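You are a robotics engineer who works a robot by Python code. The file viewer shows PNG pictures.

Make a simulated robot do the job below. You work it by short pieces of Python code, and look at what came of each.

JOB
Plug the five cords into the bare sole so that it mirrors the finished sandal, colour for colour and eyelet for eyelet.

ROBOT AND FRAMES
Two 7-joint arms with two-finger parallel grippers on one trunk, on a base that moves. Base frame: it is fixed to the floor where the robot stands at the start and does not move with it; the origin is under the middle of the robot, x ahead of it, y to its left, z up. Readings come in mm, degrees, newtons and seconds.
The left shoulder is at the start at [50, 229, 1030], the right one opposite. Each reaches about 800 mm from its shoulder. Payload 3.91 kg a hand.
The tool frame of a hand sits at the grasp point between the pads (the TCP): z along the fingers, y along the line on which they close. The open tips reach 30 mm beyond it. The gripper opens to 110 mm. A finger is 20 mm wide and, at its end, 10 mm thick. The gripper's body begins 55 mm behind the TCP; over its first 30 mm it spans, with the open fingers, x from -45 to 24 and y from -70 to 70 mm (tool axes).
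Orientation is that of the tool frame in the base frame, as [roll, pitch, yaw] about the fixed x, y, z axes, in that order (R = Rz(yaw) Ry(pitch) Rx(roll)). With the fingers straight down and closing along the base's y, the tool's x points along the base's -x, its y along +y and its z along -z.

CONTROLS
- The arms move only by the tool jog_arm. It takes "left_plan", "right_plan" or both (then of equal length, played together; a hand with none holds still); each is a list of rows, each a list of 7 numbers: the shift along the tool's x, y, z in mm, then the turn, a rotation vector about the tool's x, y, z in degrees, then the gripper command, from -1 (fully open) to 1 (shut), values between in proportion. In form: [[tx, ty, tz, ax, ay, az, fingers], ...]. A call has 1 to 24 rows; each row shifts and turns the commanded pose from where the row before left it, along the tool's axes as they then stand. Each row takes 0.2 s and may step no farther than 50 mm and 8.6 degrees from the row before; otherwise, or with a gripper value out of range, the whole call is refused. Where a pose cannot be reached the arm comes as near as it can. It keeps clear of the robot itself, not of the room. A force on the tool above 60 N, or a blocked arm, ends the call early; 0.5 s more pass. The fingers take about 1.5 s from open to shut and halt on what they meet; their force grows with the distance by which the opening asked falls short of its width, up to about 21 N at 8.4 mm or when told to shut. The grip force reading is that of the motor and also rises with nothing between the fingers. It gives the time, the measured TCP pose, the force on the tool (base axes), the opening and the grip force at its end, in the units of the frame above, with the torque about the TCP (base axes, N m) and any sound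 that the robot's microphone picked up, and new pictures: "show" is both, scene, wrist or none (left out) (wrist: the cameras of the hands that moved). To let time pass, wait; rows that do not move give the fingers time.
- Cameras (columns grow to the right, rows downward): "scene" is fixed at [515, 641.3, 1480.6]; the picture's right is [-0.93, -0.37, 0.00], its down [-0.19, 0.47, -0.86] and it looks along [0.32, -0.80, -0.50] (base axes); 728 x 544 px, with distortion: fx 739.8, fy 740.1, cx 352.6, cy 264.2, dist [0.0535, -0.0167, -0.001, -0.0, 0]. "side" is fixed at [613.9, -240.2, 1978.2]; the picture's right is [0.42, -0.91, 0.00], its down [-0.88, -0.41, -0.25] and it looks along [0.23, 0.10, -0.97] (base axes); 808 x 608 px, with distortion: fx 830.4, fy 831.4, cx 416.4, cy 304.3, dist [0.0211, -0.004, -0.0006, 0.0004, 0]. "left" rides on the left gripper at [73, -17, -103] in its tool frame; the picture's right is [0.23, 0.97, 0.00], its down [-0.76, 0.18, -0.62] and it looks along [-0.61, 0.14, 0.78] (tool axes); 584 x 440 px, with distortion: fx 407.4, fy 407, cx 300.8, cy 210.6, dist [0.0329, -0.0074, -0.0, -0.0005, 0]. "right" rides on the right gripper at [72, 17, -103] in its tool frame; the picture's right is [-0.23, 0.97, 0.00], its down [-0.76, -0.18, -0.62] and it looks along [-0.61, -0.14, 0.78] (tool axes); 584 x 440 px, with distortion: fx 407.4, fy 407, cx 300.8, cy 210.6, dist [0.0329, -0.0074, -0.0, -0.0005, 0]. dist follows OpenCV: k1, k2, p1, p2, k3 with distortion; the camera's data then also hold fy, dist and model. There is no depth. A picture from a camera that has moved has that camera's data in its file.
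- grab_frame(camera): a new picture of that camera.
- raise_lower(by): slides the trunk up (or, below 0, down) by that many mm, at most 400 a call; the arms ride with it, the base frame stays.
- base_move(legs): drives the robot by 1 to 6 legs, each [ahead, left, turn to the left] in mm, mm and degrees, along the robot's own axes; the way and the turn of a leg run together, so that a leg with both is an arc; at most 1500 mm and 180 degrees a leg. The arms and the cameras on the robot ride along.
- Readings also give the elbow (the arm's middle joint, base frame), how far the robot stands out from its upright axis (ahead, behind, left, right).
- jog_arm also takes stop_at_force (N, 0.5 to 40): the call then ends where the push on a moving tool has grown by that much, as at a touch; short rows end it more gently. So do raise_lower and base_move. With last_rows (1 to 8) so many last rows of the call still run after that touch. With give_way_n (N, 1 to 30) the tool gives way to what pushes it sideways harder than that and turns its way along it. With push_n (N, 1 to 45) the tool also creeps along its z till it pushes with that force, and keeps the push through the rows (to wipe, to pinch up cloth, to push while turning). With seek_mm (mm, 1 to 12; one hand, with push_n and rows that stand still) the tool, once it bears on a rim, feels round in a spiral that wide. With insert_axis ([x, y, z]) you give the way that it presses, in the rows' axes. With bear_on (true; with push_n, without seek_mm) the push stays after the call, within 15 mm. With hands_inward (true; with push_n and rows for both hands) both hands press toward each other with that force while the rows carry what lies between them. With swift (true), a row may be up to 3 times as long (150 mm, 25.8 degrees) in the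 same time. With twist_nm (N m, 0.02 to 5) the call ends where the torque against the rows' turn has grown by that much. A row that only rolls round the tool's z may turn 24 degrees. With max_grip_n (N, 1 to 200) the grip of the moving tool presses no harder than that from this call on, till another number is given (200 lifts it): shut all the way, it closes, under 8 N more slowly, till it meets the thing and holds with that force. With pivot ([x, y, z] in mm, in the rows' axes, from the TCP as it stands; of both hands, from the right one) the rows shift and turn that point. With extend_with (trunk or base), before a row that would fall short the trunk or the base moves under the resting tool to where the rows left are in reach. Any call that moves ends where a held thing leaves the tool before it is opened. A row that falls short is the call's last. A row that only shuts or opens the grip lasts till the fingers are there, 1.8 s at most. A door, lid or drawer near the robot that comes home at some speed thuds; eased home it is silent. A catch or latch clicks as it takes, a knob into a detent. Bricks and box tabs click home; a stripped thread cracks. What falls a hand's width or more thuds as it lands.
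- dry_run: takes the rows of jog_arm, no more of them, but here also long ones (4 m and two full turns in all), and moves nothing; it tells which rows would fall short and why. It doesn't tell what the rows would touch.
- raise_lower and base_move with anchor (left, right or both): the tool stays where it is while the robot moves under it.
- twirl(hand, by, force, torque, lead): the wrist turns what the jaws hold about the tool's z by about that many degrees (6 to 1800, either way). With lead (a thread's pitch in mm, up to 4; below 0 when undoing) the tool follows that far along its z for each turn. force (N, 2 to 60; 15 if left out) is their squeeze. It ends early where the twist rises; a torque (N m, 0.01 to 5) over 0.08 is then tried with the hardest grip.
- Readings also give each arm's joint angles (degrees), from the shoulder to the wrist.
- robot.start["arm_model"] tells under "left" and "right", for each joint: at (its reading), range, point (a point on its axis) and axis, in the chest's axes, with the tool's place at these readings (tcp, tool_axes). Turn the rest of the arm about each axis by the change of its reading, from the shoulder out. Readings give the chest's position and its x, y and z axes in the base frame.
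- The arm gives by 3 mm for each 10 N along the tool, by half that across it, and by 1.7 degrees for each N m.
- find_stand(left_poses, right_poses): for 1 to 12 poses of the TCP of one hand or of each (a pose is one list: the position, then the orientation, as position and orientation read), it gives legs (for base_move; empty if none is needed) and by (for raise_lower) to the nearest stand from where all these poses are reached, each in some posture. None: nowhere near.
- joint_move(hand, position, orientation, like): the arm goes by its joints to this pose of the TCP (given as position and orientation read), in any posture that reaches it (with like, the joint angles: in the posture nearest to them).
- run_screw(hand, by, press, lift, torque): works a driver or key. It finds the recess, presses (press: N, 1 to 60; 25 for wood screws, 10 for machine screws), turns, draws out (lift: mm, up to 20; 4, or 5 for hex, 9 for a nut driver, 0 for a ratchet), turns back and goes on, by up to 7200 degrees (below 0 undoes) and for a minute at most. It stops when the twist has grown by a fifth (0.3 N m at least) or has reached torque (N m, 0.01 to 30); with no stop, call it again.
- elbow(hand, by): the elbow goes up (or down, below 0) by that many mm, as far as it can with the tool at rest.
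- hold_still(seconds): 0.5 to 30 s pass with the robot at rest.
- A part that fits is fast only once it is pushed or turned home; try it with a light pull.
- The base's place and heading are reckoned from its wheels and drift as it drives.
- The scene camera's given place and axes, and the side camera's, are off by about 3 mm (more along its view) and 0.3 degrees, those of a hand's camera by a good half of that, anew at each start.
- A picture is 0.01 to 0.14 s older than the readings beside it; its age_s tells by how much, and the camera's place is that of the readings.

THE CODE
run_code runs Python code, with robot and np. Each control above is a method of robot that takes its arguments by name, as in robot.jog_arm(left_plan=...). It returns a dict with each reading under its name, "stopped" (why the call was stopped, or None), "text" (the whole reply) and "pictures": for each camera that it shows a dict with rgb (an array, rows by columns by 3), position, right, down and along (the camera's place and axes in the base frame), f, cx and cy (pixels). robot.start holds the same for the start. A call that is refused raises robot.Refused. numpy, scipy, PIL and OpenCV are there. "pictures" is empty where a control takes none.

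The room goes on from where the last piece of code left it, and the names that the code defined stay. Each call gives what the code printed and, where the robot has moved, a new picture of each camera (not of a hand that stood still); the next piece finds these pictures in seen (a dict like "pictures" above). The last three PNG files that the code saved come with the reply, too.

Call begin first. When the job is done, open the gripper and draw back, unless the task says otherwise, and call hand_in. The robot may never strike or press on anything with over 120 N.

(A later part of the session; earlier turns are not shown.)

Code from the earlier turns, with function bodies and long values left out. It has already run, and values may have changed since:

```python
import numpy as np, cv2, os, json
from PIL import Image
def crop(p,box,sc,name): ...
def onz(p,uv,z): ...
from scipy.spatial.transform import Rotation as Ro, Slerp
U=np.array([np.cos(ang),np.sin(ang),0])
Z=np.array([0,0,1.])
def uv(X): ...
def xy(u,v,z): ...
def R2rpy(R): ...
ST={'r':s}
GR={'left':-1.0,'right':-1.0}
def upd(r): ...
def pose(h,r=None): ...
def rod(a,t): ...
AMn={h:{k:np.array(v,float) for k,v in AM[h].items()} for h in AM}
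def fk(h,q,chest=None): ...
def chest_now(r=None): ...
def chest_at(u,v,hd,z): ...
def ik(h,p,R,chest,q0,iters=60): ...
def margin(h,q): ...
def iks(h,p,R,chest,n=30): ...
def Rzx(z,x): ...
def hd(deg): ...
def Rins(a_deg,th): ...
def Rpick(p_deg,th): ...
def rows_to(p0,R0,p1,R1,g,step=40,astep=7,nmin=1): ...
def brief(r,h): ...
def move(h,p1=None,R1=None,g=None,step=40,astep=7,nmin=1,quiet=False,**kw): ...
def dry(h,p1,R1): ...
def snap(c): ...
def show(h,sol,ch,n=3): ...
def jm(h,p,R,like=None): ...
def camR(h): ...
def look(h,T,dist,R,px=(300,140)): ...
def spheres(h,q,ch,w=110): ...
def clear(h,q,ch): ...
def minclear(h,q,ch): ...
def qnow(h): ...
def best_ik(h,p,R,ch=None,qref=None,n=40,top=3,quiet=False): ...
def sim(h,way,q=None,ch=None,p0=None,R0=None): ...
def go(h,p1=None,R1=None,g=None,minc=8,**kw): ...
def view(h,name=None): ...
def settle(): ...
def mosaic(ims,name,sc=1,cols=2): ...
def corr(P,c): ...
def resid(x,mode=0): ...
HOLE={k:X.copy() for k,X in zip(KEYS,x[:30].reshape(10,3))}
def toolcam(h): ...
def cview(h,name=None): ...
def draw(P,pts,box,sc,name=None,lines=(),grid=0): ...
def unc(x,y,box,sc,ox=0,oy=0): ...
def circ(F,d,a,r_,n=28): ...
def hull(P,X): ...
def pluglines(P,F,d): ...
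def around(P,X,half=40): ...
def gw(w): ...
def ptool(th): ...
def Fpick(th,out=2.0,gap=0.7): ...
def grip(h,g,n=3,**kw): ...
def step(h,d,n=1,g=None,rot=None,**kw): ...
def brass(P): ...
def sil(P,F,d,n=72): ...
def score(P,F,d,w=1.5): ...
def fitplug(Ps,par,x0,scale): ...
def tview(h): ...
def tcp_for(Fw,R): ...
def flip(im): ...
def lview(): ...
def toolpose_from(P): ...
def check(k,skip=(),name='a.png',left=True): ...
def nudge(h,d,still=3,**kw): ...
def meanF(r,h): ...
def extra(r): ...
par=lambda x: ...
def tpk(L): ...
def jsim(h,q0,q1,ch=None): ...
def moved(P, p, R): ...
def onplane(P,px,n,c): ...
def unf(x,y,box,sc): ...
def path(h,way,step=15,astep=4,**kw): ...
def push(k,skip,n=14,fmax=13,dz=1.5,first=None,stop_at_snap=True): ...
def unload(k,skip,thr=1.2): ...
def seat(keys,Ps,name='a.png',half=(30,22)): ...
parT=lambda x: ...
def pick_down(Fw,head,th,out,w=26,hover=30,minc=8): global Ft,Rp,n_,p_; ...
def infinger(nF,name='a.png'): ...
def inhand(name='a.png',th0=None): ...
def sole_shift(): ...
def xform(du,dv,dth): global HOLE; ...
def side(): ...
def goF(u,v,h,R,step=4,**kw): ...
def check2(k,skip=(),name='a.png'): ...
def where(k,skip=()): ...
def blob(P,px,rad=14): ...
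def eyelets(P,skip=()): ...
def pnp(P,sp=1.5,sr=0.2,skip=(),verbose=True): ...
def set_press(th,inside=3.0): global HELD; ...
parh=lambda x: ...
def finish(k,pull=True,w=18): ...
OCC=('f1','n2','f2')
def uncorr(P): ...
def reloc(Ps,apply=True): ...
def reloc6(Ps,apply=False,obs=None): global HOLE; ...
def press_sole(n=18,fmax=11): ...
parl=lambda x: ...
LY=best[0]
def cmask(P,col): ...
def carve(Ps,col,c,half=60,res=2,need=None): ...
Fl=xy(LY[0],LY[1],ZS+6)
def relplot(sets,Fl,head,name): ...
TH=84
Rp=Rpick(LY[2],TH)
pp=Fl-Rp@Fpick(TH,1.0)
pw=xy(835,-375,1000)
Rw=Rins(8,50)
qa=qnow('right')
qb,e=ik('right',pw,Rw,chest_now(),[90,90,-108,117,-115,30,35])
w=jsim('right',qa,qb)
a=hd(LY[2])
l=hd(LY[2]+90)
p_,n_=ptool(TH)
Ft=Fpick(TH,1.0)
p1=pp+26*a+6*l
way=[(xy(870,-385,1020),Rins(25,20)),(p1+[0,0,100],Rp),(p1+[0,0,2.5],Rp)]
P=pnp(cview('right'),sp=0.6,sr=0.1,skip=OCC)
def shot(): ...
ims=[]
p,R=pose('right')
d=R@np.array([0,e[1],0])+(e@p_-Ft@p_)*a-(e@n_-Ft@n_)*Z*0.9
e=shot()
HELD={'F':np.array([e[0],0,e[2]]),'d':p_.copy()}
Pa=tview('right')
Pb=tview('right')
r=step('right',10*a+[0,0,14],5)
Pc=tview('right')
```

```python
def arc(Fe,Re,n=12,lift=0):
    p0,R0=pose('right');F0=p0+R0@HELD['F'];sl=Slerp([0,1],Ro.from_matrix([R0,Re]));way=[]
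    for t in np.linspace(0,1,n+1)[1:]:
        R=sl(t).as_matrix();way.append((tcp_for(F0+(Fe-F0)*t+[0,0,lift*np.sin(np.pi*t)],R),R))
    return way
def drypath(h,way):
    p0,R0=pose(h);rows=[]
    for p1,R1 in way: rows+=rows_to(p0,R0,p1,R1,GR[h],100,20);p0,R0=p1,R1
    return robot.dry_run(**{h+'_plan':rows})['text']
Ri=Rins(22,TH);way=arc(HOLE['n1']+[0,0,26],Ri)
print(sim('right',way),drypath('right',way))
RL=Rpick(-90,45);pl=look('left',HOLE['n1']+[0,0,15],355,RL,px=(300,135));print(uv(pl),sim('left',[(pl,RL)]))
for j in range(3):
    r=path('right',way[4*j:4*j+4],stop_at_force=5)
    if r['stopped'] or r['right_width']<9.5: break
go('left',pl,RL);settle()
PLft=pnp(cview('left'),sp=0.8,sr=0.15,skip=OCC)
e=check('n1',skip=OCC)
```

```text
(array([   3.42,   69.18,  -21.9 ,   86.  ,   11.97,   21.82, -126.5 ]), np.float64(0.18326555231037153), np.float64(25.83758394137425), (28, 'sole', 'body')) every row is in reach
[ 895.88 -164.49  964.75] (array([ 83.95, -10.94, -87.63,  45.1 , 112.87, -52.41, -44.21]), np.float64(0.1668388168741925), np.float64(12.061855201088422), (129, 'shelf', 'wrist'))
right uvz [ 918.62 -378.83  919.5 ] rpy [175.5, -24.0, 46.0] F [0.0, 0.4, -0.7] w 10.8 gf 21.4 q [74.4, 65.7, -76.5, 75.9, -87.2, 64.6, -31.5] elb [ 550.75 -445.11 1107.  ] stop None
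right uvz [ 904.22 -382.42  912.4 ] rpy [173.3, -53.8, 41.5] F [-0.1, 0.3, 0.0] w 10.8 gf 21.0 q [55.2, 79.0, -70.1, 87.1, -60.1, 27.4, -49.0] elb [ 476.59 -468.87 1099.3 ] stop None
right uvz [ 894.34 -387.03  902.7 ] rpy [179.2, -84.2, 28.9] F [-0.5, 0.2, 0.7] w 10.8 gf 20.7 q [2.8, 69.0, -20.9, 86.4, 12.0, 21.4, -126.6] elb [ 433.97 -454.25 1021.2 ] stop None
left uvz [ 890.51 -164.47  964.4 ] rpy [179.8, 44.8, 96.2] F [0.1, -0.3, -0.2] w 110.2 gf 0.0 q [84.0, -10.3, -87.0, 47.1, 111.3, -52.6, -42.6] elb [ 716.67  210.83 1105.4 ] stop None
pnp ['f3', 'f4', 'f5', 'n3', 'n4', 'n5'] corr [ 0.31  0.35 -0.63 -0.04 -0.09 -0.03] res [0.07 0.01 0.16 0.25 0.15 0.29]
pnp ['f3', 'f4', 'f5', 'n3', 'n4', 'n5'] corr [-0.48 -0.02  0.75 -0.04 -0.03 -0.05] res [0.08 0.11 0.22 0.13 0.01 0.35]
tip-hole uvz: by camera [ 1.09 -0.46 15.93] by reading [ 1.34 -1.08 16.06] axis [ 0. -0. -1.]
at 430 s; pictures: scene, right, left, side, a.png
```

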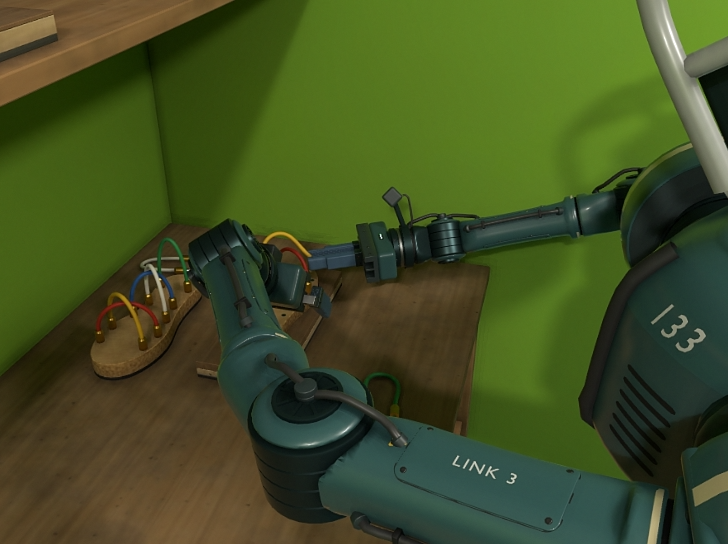

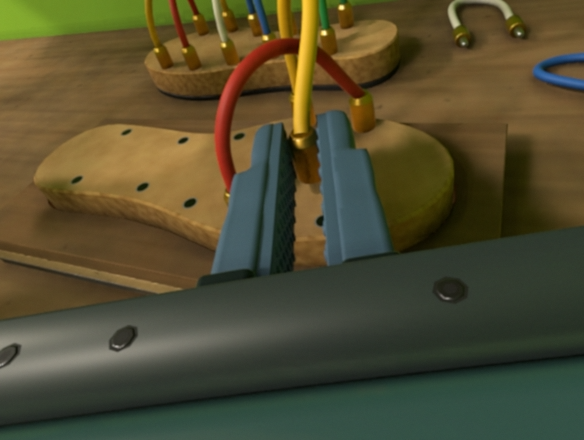

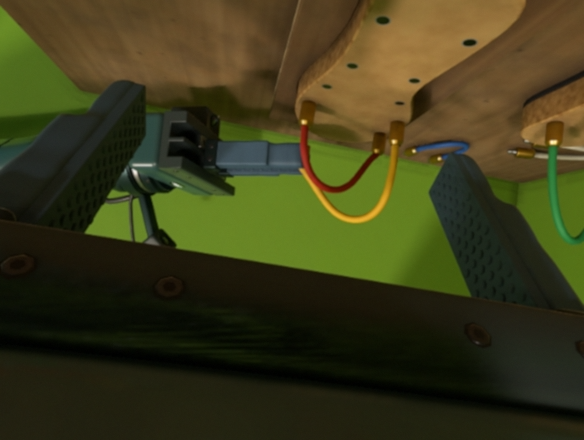

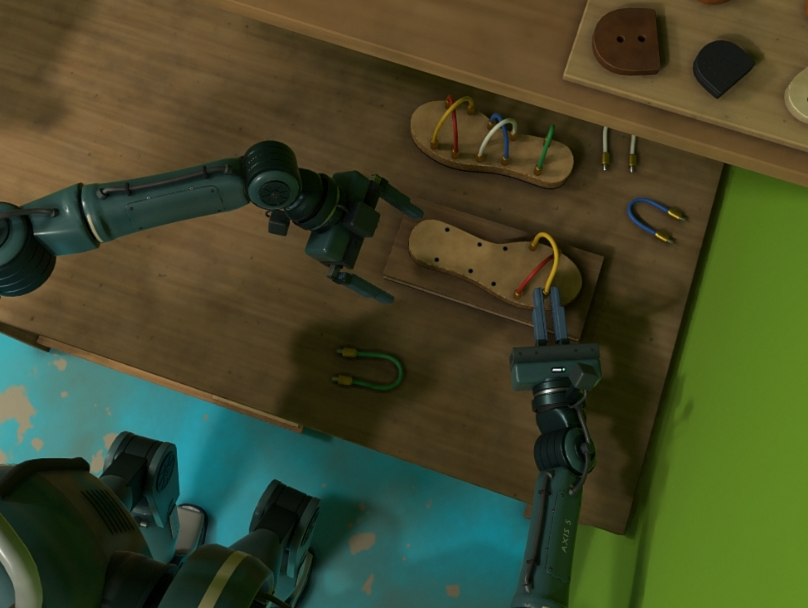

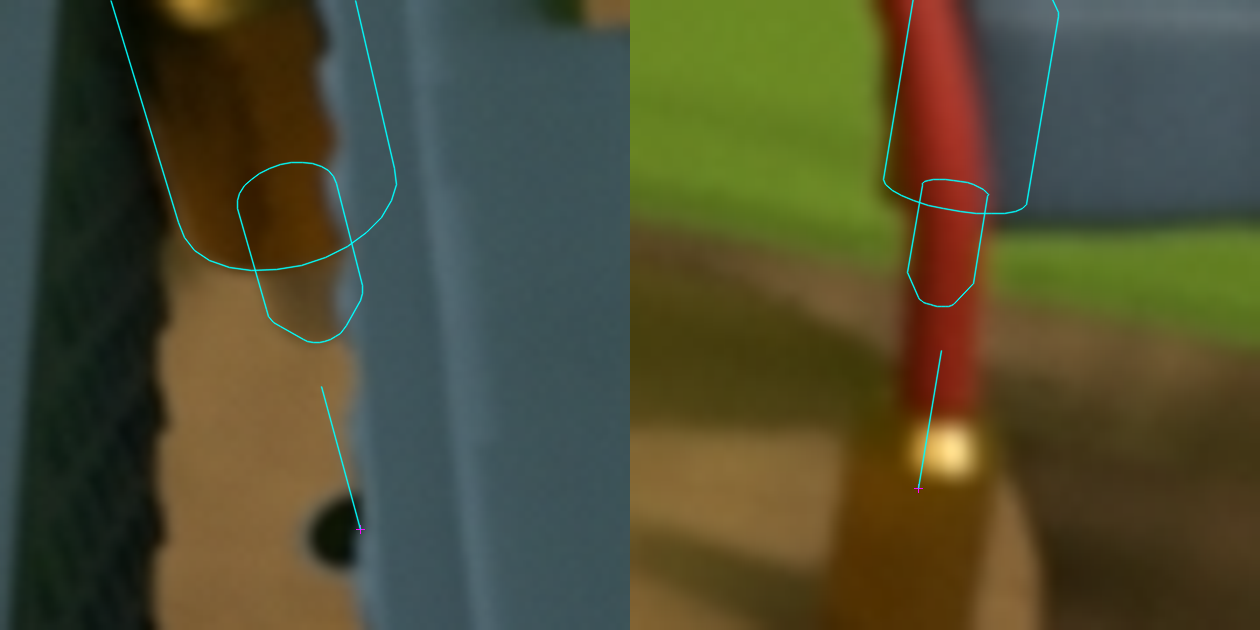

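```python
r=step('right',-15*U+[0,0,8],3);settle()
Pw,Ql,Qt,Pt=inhand('b.png')
go('right',tcp_for(HOLE['n1']+[0,0,15],Ri),Ri,step=5);settle()
e,P=check2('n1',OCC)
```

```text
right uvz [ 878.52 -386.23  911.3 ] rpy [179.0, -84.3, 29.3] F [-0.2, -0.3, -0.4] w 10.8 gf 20.8 q [-5.1, 71.0, -14.1, 90.2, 14.8, 20.9, -128.6] elb [ 418.91 -460.98 1030.4 ] stop None
pnp ['f4', 'f5', 'n3', 'n4', 'n5'] corr [ 0.09  0.21  0.38 -0.04  0.02 -0.01] res [0.12 0.21 0.02 0.01 0.31]
pnp ['f3', 'f4', 'f5', 'n3', 'n4', 'n5'] corr [ 0.42  0.3  -0.64 -0.03 -0.08 -0.03] res [0.07 0.03 0.2  0.23 0.16 0.32]
right uvz [ 893.58 -385.74  893.8 ] rpy [179.9, -83.9, 28.8] F [0.3, 0.3, -1.1] w 10.8 gf 20.8 q [4.0, 68.3, -22.5, 84.8, 10.3, 22.5, -125.7] elb [ 439.47 -452.76 1016.1 ] stop None
pnp ['f3', 'f4', 'f5', 'n3', 'n4', 'n5'] corr [ 0.29  0.19  0.57 -0.07  0.04 -0.1 ] res [0.09 0.12 0.32 0.16 0.02 0.25]
tip-hole uvz [0.86 0.37 5.93] axis [-0. -0. -1.]
at 434 s; pictures: scene, right, side, b.png, a.png
```

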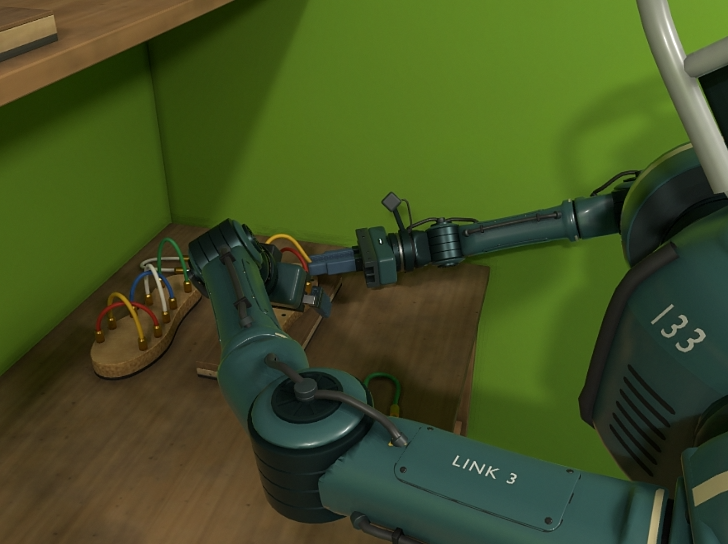

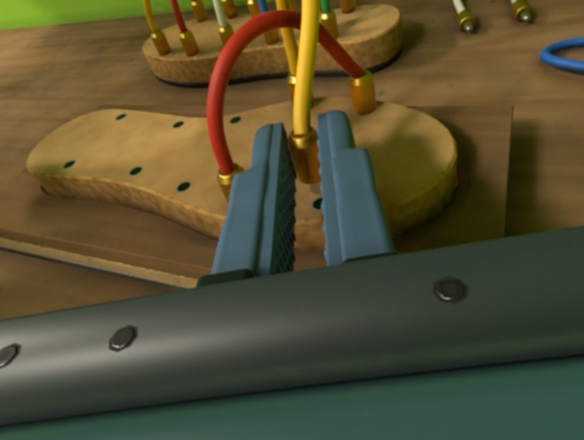

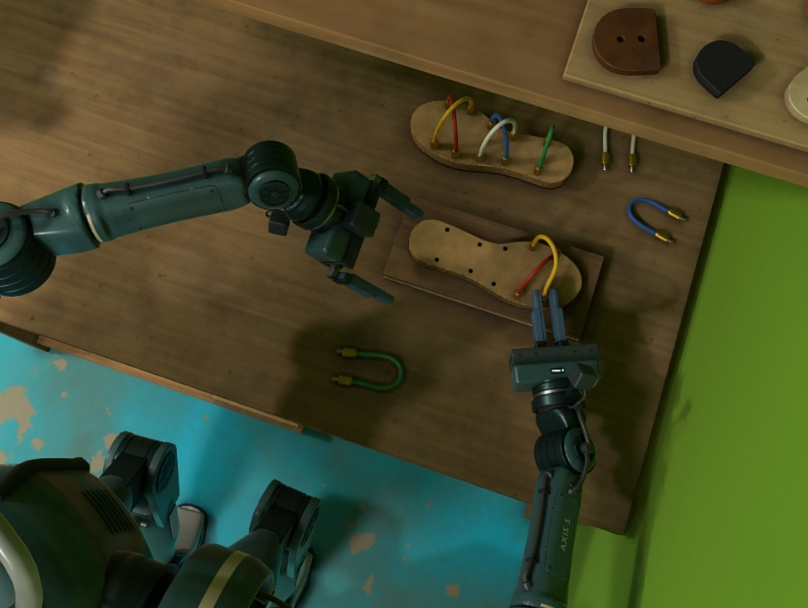

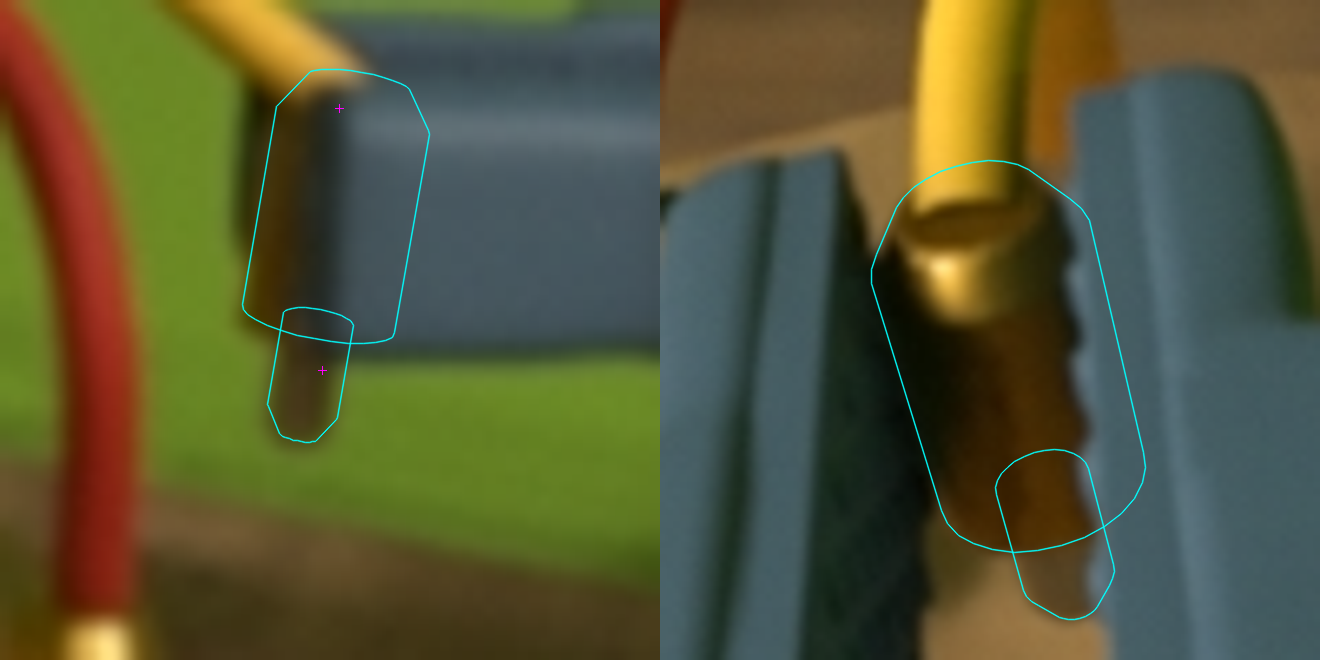

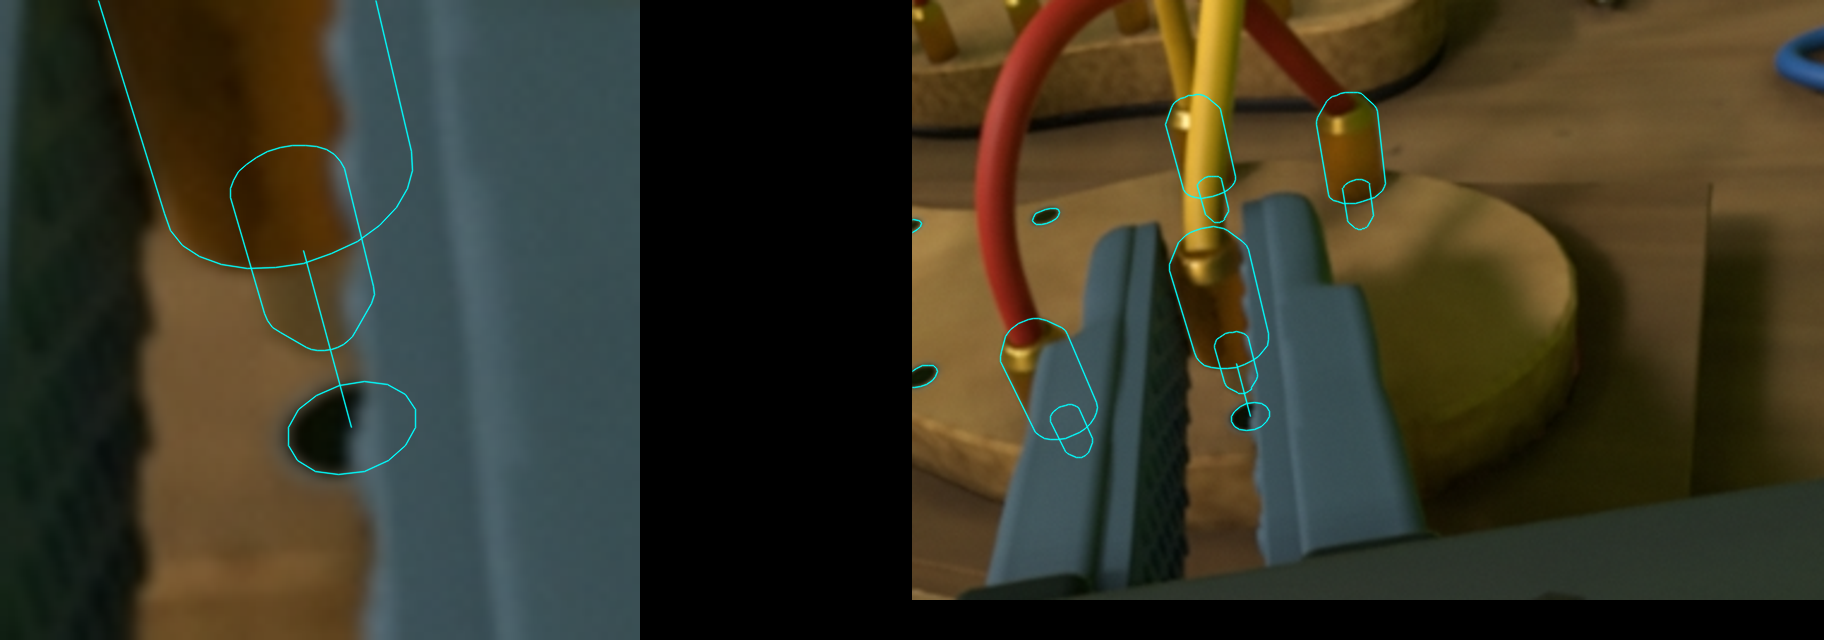

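```python
import inspect
got=push('n1',OCC,n=14,fmax=9,first=xy(-1.0,-0.4,-4))
print(got)
```

```text
0 F-hole [-0.27 -0.06 11.59] force [ 0.4  -0.16 -0.22] 10.8 20.9 [] 
1 F-hole [-0.75 -0.16 10.23] force [0.22 0.26 0.13] 10.8 20.7 [] 
2 F-hole [-0.61 -0.21  9.73] force [0.26 0.16 0.82] 10.8 20.7 [] 
3 F-hole [-0.77 -0.24  8.74] force [-0.37 -0.33  2.73] 10.8 21.3 [] 
4 F-hole [-0.48 -0.14  8.02] force [-0.29 -0.49  3.27] 10.8 21.1 [] 
5 F-hole [-0.51 -0.26  7.42] force [-0.51 -0.03  4.77] 10.8 21.3 [] 
6 F-hole [-0.65 -0.51  6.72] force [-0.94 -0.05  6.21] 10.8 20.9 [] 
7 F-hole [-0.63 -0.41  6.37] force [-1.47 -0.53  7.5 ] 10.8 21.1 [] 
8 F-hole [-0.55 -0.17  5.36] force [-2.22 -0.36  9.74] 10.8 20.9 [] 
False
at 442 s; pictures: scene, right, side
```

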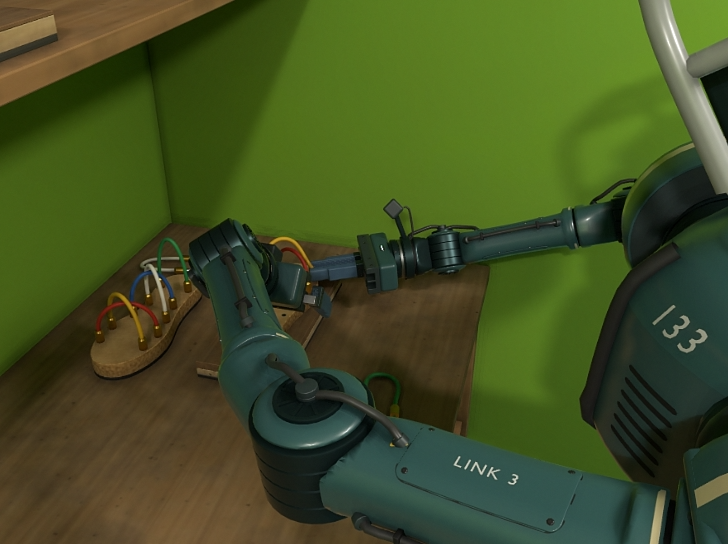

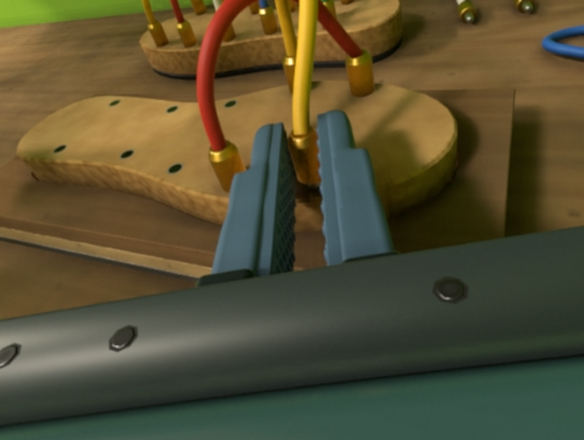

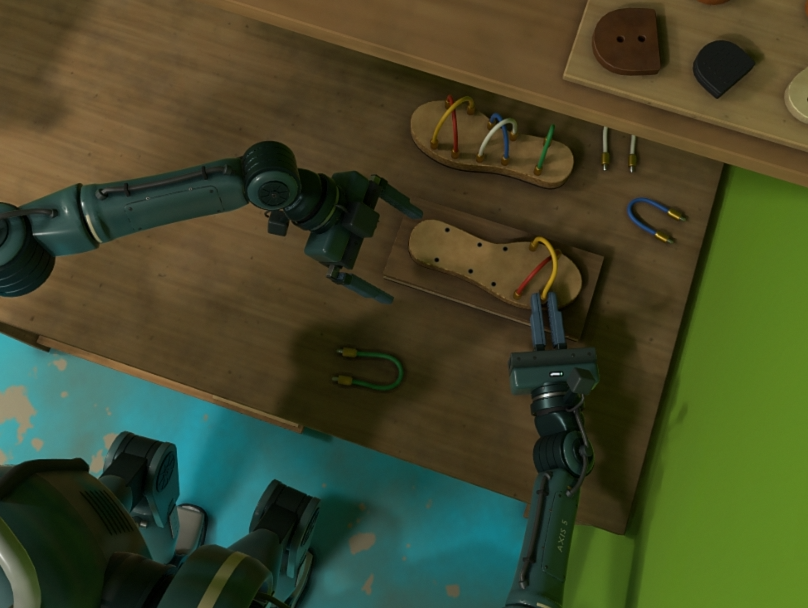

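```python
unload('n1',OCC,1.5)
grip('right',gw(17.5),3)
e,P=where('n1',OCC);print(uv(e))
PL=lview()
ims=[draw(P,[],around(P,HOLE['n1']+[0,0,12],70),3,lines=pluglines(P,HOLE['n1']+[0,0,5],-Z)),draw(PL,[],around(PL,HOLE['n1']+[0,0,12],70),3,lines=pluglines(PL,HOLE['n1']+[0,0,5],-Z))]
mosaic(ims,'a.png',cols=2)
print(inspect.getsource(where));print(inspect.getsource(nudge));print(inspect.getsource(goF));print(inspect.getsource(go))
```

```text
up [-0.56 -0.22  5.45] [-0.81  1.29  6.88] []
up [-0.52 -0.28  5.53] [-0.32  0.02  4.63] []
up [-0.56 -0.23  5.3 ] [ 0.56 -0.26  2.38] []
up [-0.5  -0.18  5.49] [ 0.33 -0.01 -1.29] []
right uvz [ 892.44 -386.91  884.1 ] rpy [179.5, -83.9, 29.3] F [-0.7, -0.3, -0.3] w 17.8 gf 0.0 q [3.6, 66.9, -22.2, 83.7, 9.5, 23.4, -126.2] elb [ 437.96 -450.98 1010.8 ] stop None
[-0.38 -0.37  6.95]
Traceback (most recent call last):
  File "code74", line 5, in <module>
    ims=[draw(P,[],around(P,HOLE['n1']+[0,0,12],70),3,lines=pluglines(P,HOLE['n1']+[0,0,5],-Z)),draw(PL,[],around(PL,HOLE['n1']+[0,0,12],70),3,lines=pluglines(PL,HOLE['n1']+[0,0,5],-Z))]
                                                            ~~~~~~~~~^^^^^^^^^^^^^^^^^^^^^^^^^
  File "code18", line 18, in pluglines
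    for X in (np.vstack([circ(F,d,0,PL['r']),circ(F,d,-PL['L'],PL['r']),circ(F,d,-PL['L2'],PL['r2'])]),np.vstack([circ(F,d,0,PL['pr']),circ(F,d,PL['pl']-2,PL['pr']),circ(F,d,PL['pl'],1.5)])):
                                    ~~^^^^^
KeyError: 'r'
at 446 s; pictures: scene, right, side
```

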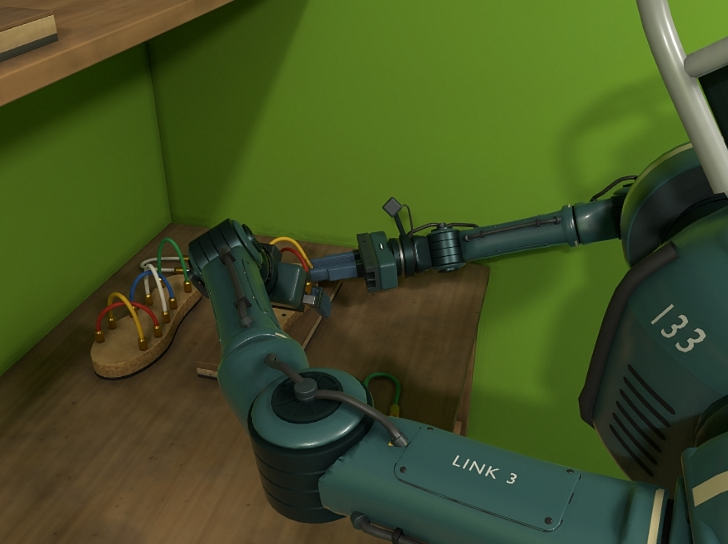

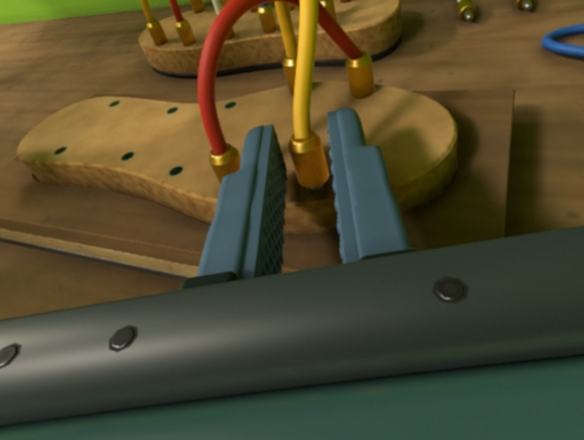

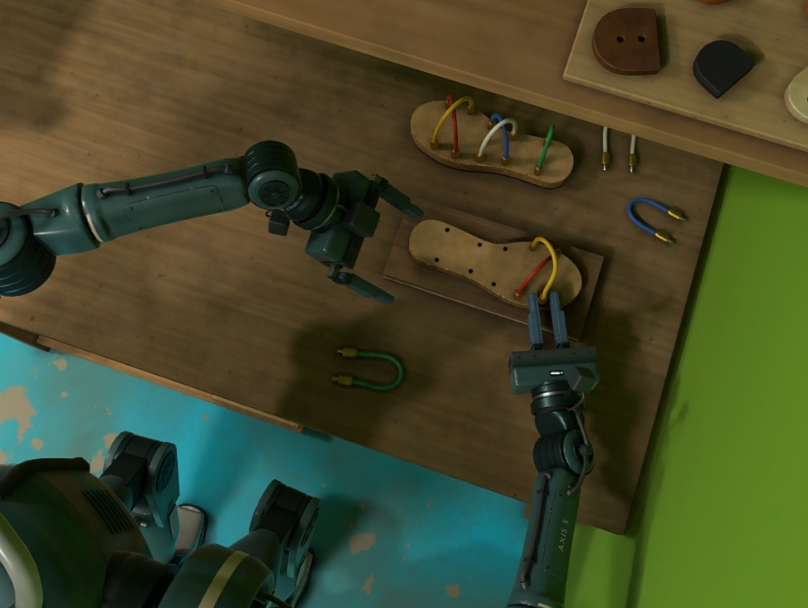

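```python
PLv=PL
PL={'r':6.0,'L':16.0,'L2':19.0,'r2':4.0,'pr':2.75,'pl':9.5}
ims=[draw(P,[],around(P,HOLE['n1']+[0,0,12],70),3,lines=pluglines(P,HOLE['n1']+[0,0,5],-Z)),flip(draw(PLv,[],around(PLv,HOLE['n1']+[0,0,12],50),4.2,lines=pluglines(PLv,HOLE['n1']+[0,0,5],-Z)))]
mosaic(ims,'a.png',cols=2)
```

```text
at 446 s; pictures: a.png
```

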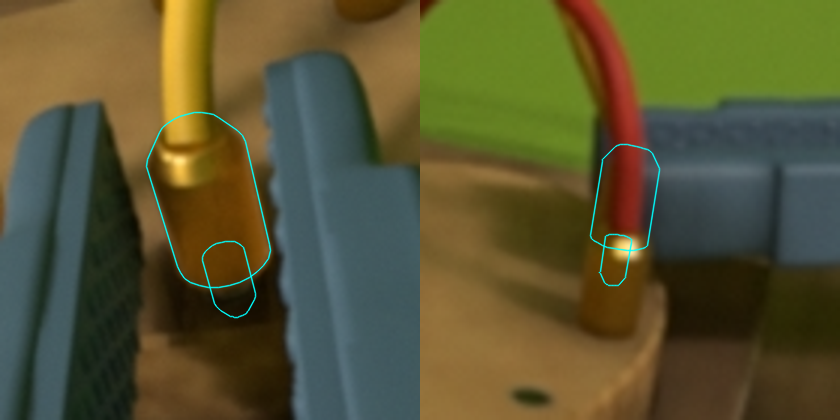

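```python
set_press(84,5.5)
e,P=where('n1',OCC);print(uv(e))
r=nudge('right',[0,0,10]);r=nudge('right',[0,0,9])
e,P=where('n1',OCC);print(uv(e),uv(meanF(r,'right')))
r=nudge('right',-e+[0,0,26.5]);e,P=where('n1',OCC);print(uv(e),uv(meanF(r,'right')))
ims=[draw(P,[],around(P,HOLE['n1']+[0,0,22],70),4,lines=pluglines(P,HOLE['n1']+[0,0,4],-Z))]
mosaic(ims,'a.png',cols=1)
```

```text
[-1.86 -0.98  8.  ]
[-2.98  0.29 26.64] [-0.09  0.2   0.15]
[ 0.64 -0.7  26.53] [ 0.14 -0.03  0.04]
at 449 s; pictures: scene, right, side, a.png
```

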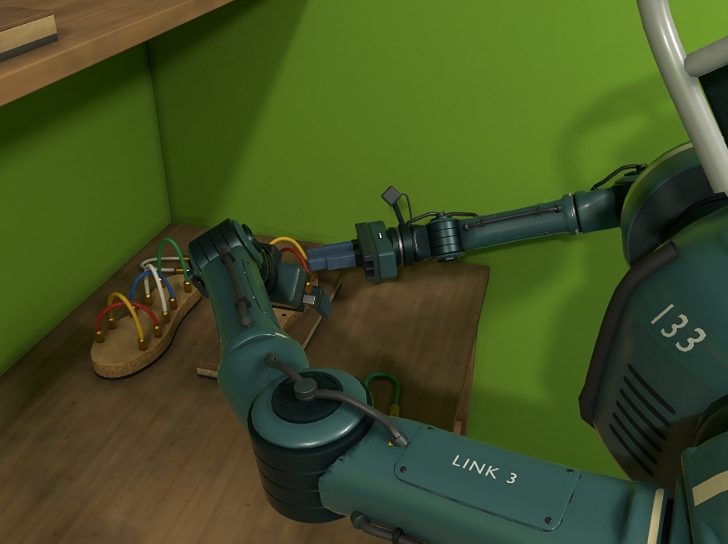

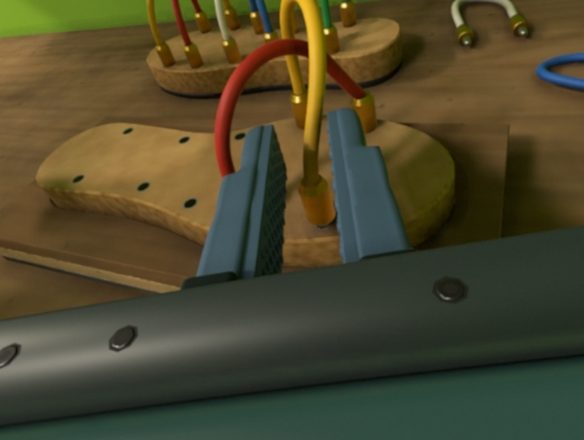

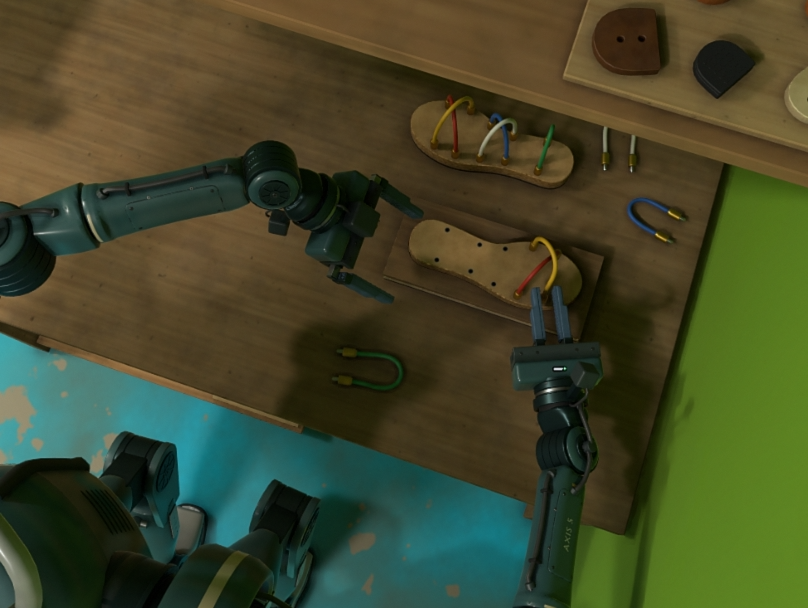

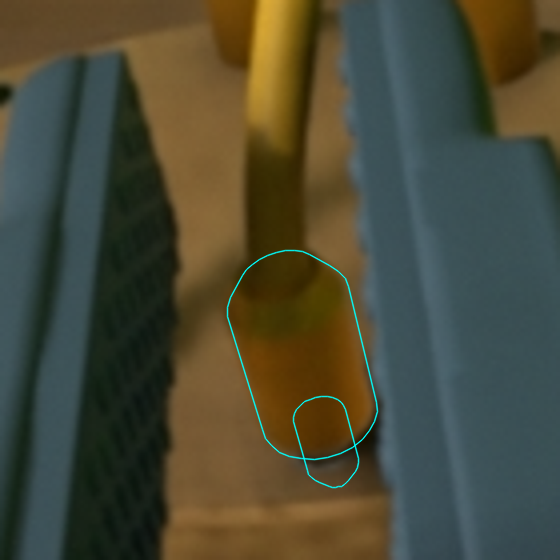

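```python
r=grip('right',gw(2.5),4)
got=push('n1',OCC,n=14,fmax=18)
print(got)
```

```text
right uvz [ 895.41 -386.45  903.4 ] rpy [179.8, -83.9, 29.0] F [-0.5, 0.6, -0.6] w 5.3 gf 7.4 q [4.5, 69.8, -23.0, 85.8, 12.3, 22.1, -126.2] elb [ 437.17 -455.32 1024.1 ] stop None
0 F-hole [ 1.28 -0.3  25.58] force [-0.09  0.1   1.74] 5.3 7.0 [] 
1 F-hole [ 0.47 -0.44 24.61] force [0.5  0.25 3.17] 5.3 7.3 [] 
2 F-hole [ 1.09 -1.61 23.44] force [-0.4   0.43  3.26] 5.3 7.6 [] 
3 F-hole [ 1.1 -1.2 23.5] force [ 0.19 -0.35  4.98] 5.3 7.2 [] 
4 F-hole [ 1.23 -1.18 23.4 ] force [-0.66  0.22  7.02] 5.3 7.0 [] 
5 F-hole [ 2.04 -0.28 22.93] force [0.32 0.1  8.64] 5.3 7.0 [] 
6 F-hole [ 1.64 -0.41 22.97] force [ 0.77  0.56 10.65] 5.3 7.0 [] 
7 F-hole [ 1.97 -0.2  22.46] force [ 0.87  0.32 11.29] 5.3 7.5 [] 
8 F-hole [ 2.12  0.12 22.35] force [ 0.88  0.76 12.71] 5.3 6.9 [] 
9 F-hole [ 1.3  -0.22 18.49] force [ 0.84  0.47 10.98] 5.3 7.3 ['heard: snap'] 
True
at 460 s; pictures: scene, right, side
```

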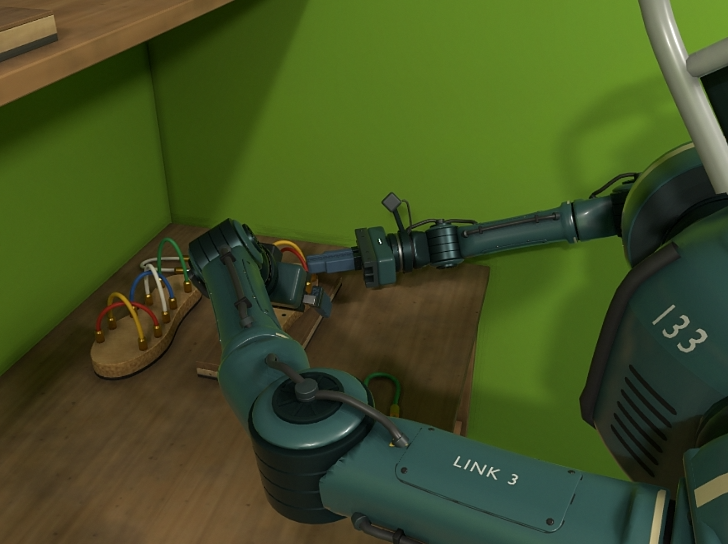

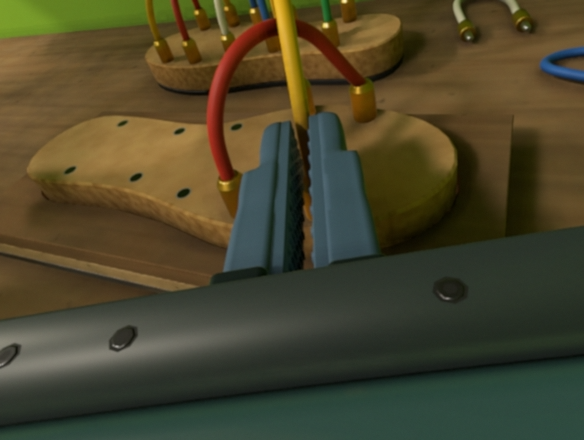

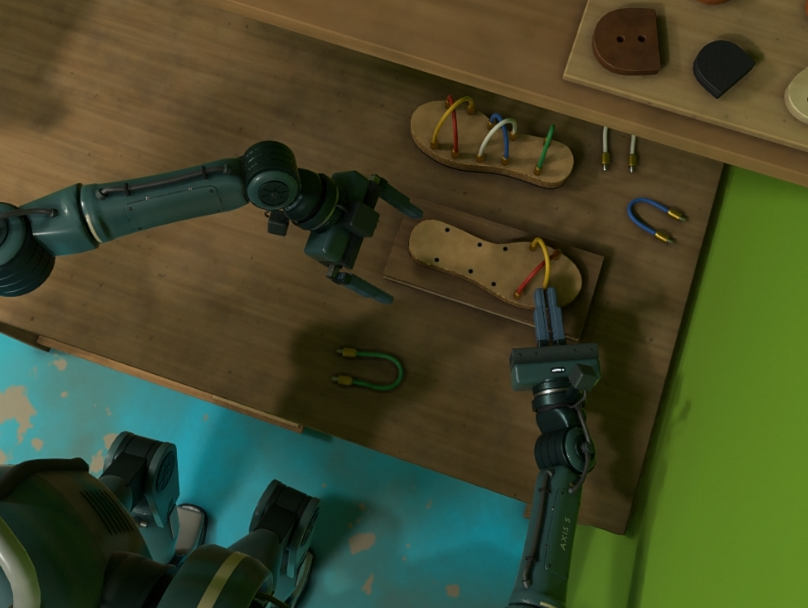

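```python
finish('n1',pull=False)
OCC=('f1','n2','f2','n1')
p,R=pose('right')
go('right',p-hd(22)*35+[0,0,5],R,step=8)
P=pnp(cview('right'),sp=0.6,sr=0.1,skip=OCC)
seat(['n1','n2','f1','f2'],[P,lview()])
```

```text
0 F-hole [ 1.78 -0.08 18.32] force [ 0.94  1.31 13.05] 5.3 7.5 [] 
10.2  7.4  3.8  2.4  0.5  
right uvz [ 893.85 -386.87  897.8 ] rpy [179.9, -83.8, 28.8] F [0.9, 0.1, -0.1] w 18.1 gf 0.1 q [4.8, 68.8, -23.3, 84.7, 11.3, 22.7, -126.0] elb [ 437.95 -455.51 1022.  ] stop None
right uvz [ 862.5 -398.8  901.5] rpy [-179.9, -83.9, 28.8] F [-0.2, -0.7, -0.4] w 18.1 gf 0.0 q [-11.2, 72.3, -10.7, 89.1, 17.2, 24.9, -130.5] elb [ 410.44 -459.32 1039.  ] stop None
pnp ['f3', 'f4', 'f5', 'n3', 'n4', 'n5'] corr [-0.33  0.26  0.35 -0.06 -0.    0.01] res [0.16 0.17 0.21 0.18 0.06 0.67]
n1 offset [-0.39  0.2   0.58] tilt [0.72 3.97] score 49
n2 offset [-0.82  2.81 -0.48] tilt [-2.91 19.49] score 31
f1 offset [-0.39 -0.15 -0.04] tilt [1.68 1.37] score 51
f2 offset [ 0.14 -0.54  0.21] tilt [0.58 1.08] score 43
at 467 s; pictures: scene, right, side, a.png
```

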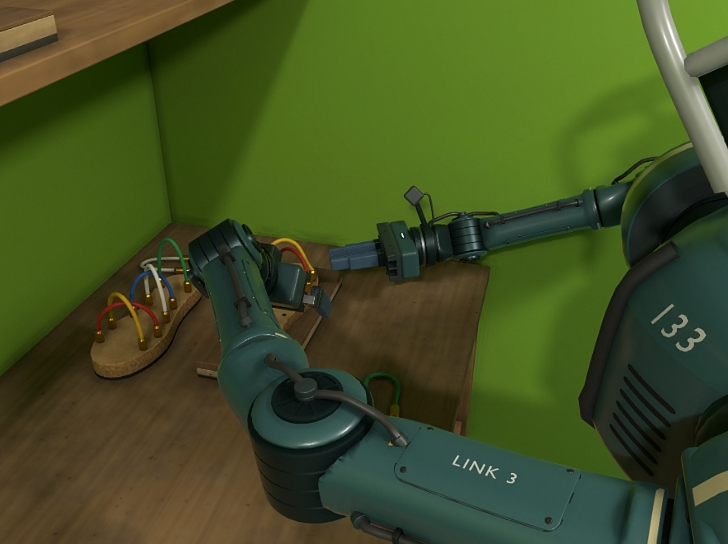

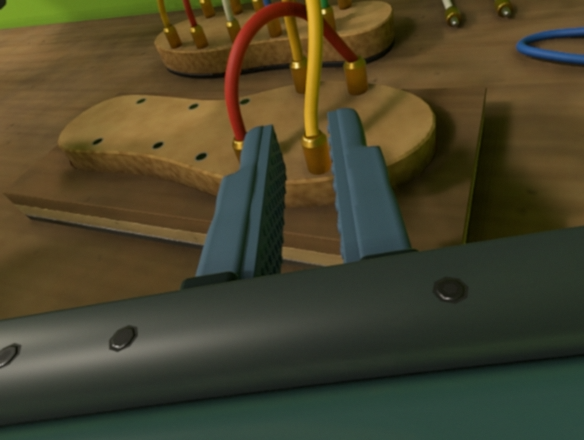

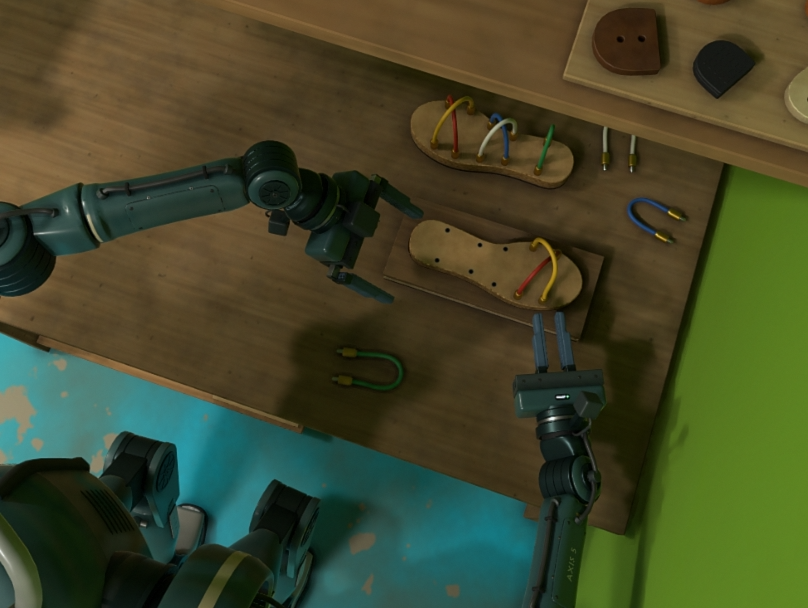

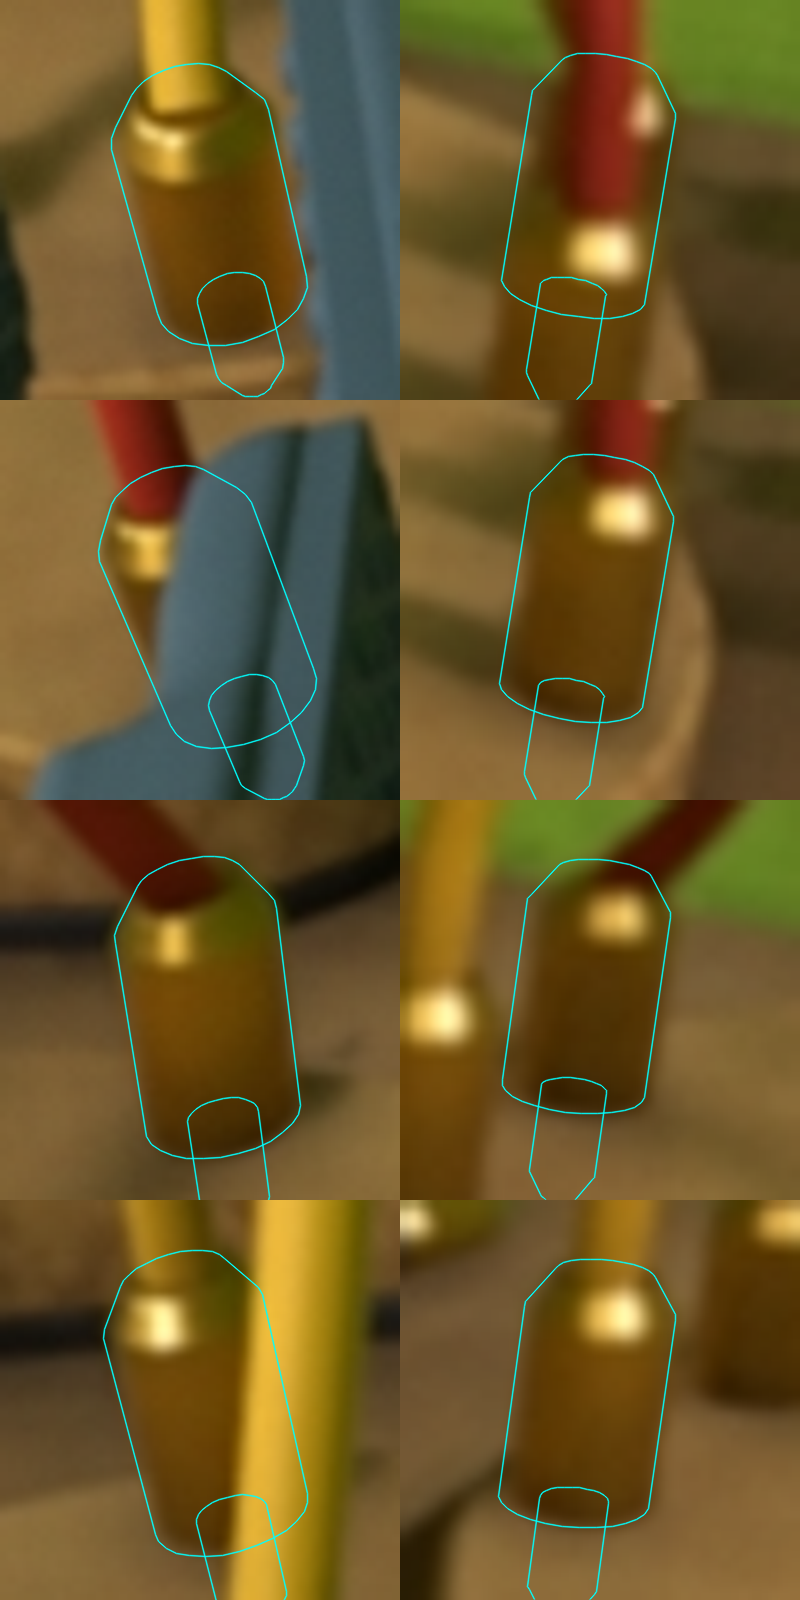

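```python
p,R=pose('right')
go('right',xy(790,-400,980),R)
go('left',xy(770,90,1090),Rpick(-60,50))
S=side()
for px in [(160,470),(180,510),(285,520),(305,550),(130,440),(170,440),(280,485),(320,495),(300,430),(0,340),(525,510)]:
    print(px,[uv(onz(S,px,z)).round(0) for z in (0,200,400)])
crop(S['rgb'] if False else S,(0,300,560,608),2,'a.png') if False else Image.fromarray(S['rgb'][300:608,0:640]).resize((1280,616)).save('a.png')
print(AMn['right']['range'])
p,R,pts,_=fk('right',qnow('right'),chest_now());print(uv(pts[1]),uv(pts[3]),uv(pts[5]),uv(p),np.linalg.norm(p-pts[5]))
```

```text
right uvz [ 788.94 -400.48  980.2 ] rpy [-179.7, -83.7, 28.3] F [-0.5, 0.5, -0.1] w 18.1 gf 0.0 q [-65.6, 68.9, 47.6, 108.3, 7.8, 21.8, -116.4] elb [ 326.6  -462.85 1084.1 ] stop None
left uvz [ 774.46   90.81 1092.4 ] rpy [-179.8, 40.2, 126.3] F [0.1, -0.6, -0.1] w 110.2 gf 0.0 q [115.7, 43.4, -98.6, 122.9, 95.9, -50.0, 23.4] elb [ 635.11  487.84 1239.7 ] stop None
(160, 470) [array([498., 298.,   0.]), array([507., 237., 200.]), array([515., 176., 400.])]
(180, 510) [array([429., 219.,   0.]), array([444., 166., 200.]), array([460., 113., 400.])]
(285, 520) [array([483., -19.,   0.]), array([493., -48., 200.]), array([504., -77., 400.])]
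(305, 550) [array([436., -86.,   0.]), array([ 451., -108.,  200.]), array([ 466., -130.,  400.])]
(130, 440) [array([540., 392.,   0.]), array([544., 321., 200.]), array([549., 251., 400.])]
(170, 440) [array([569., 302.,   0.]), array([571., 241., 200.]), array([572., 180., 400.])]
(280, 485) [array([553.,  20.,   0.]), array([556., -13., 200.]), array([559., -46., 400.])]
(320, 495) [array([561., -76.,   0.]), array([563., -99., 200.]), array([ 566., -122.,  400.])]
(300, 430) [array([687.,  20.,   0.]), array([677., -13., 200.]), array([666., -46., 400.])]
(0, 340) [array([663., 784.,   0.]), array([655., 674., 200.]), array([647., 564., 400.])]
(525, 510) [array([ 678., -537.,    0.]), array([ 669., -514.,  200.]), array([ 659., -490.,  400.])]
[[ -66.  170.]
 [ -23.  147.]
 [-147.  147.]
 [   2.  144.]
 [-164.  164.]
 [-115.  115.]
 [-172.  172.]]
[ 411.55 -168.39 1140.18] [ 325.87 -461.53 1083.01] [ 614.8  -472.39 1000.66] [ 789.69 -400.85  980.68] 190.0048557316061
at 471 s; pictures: scene, right, left, side, a.png
```

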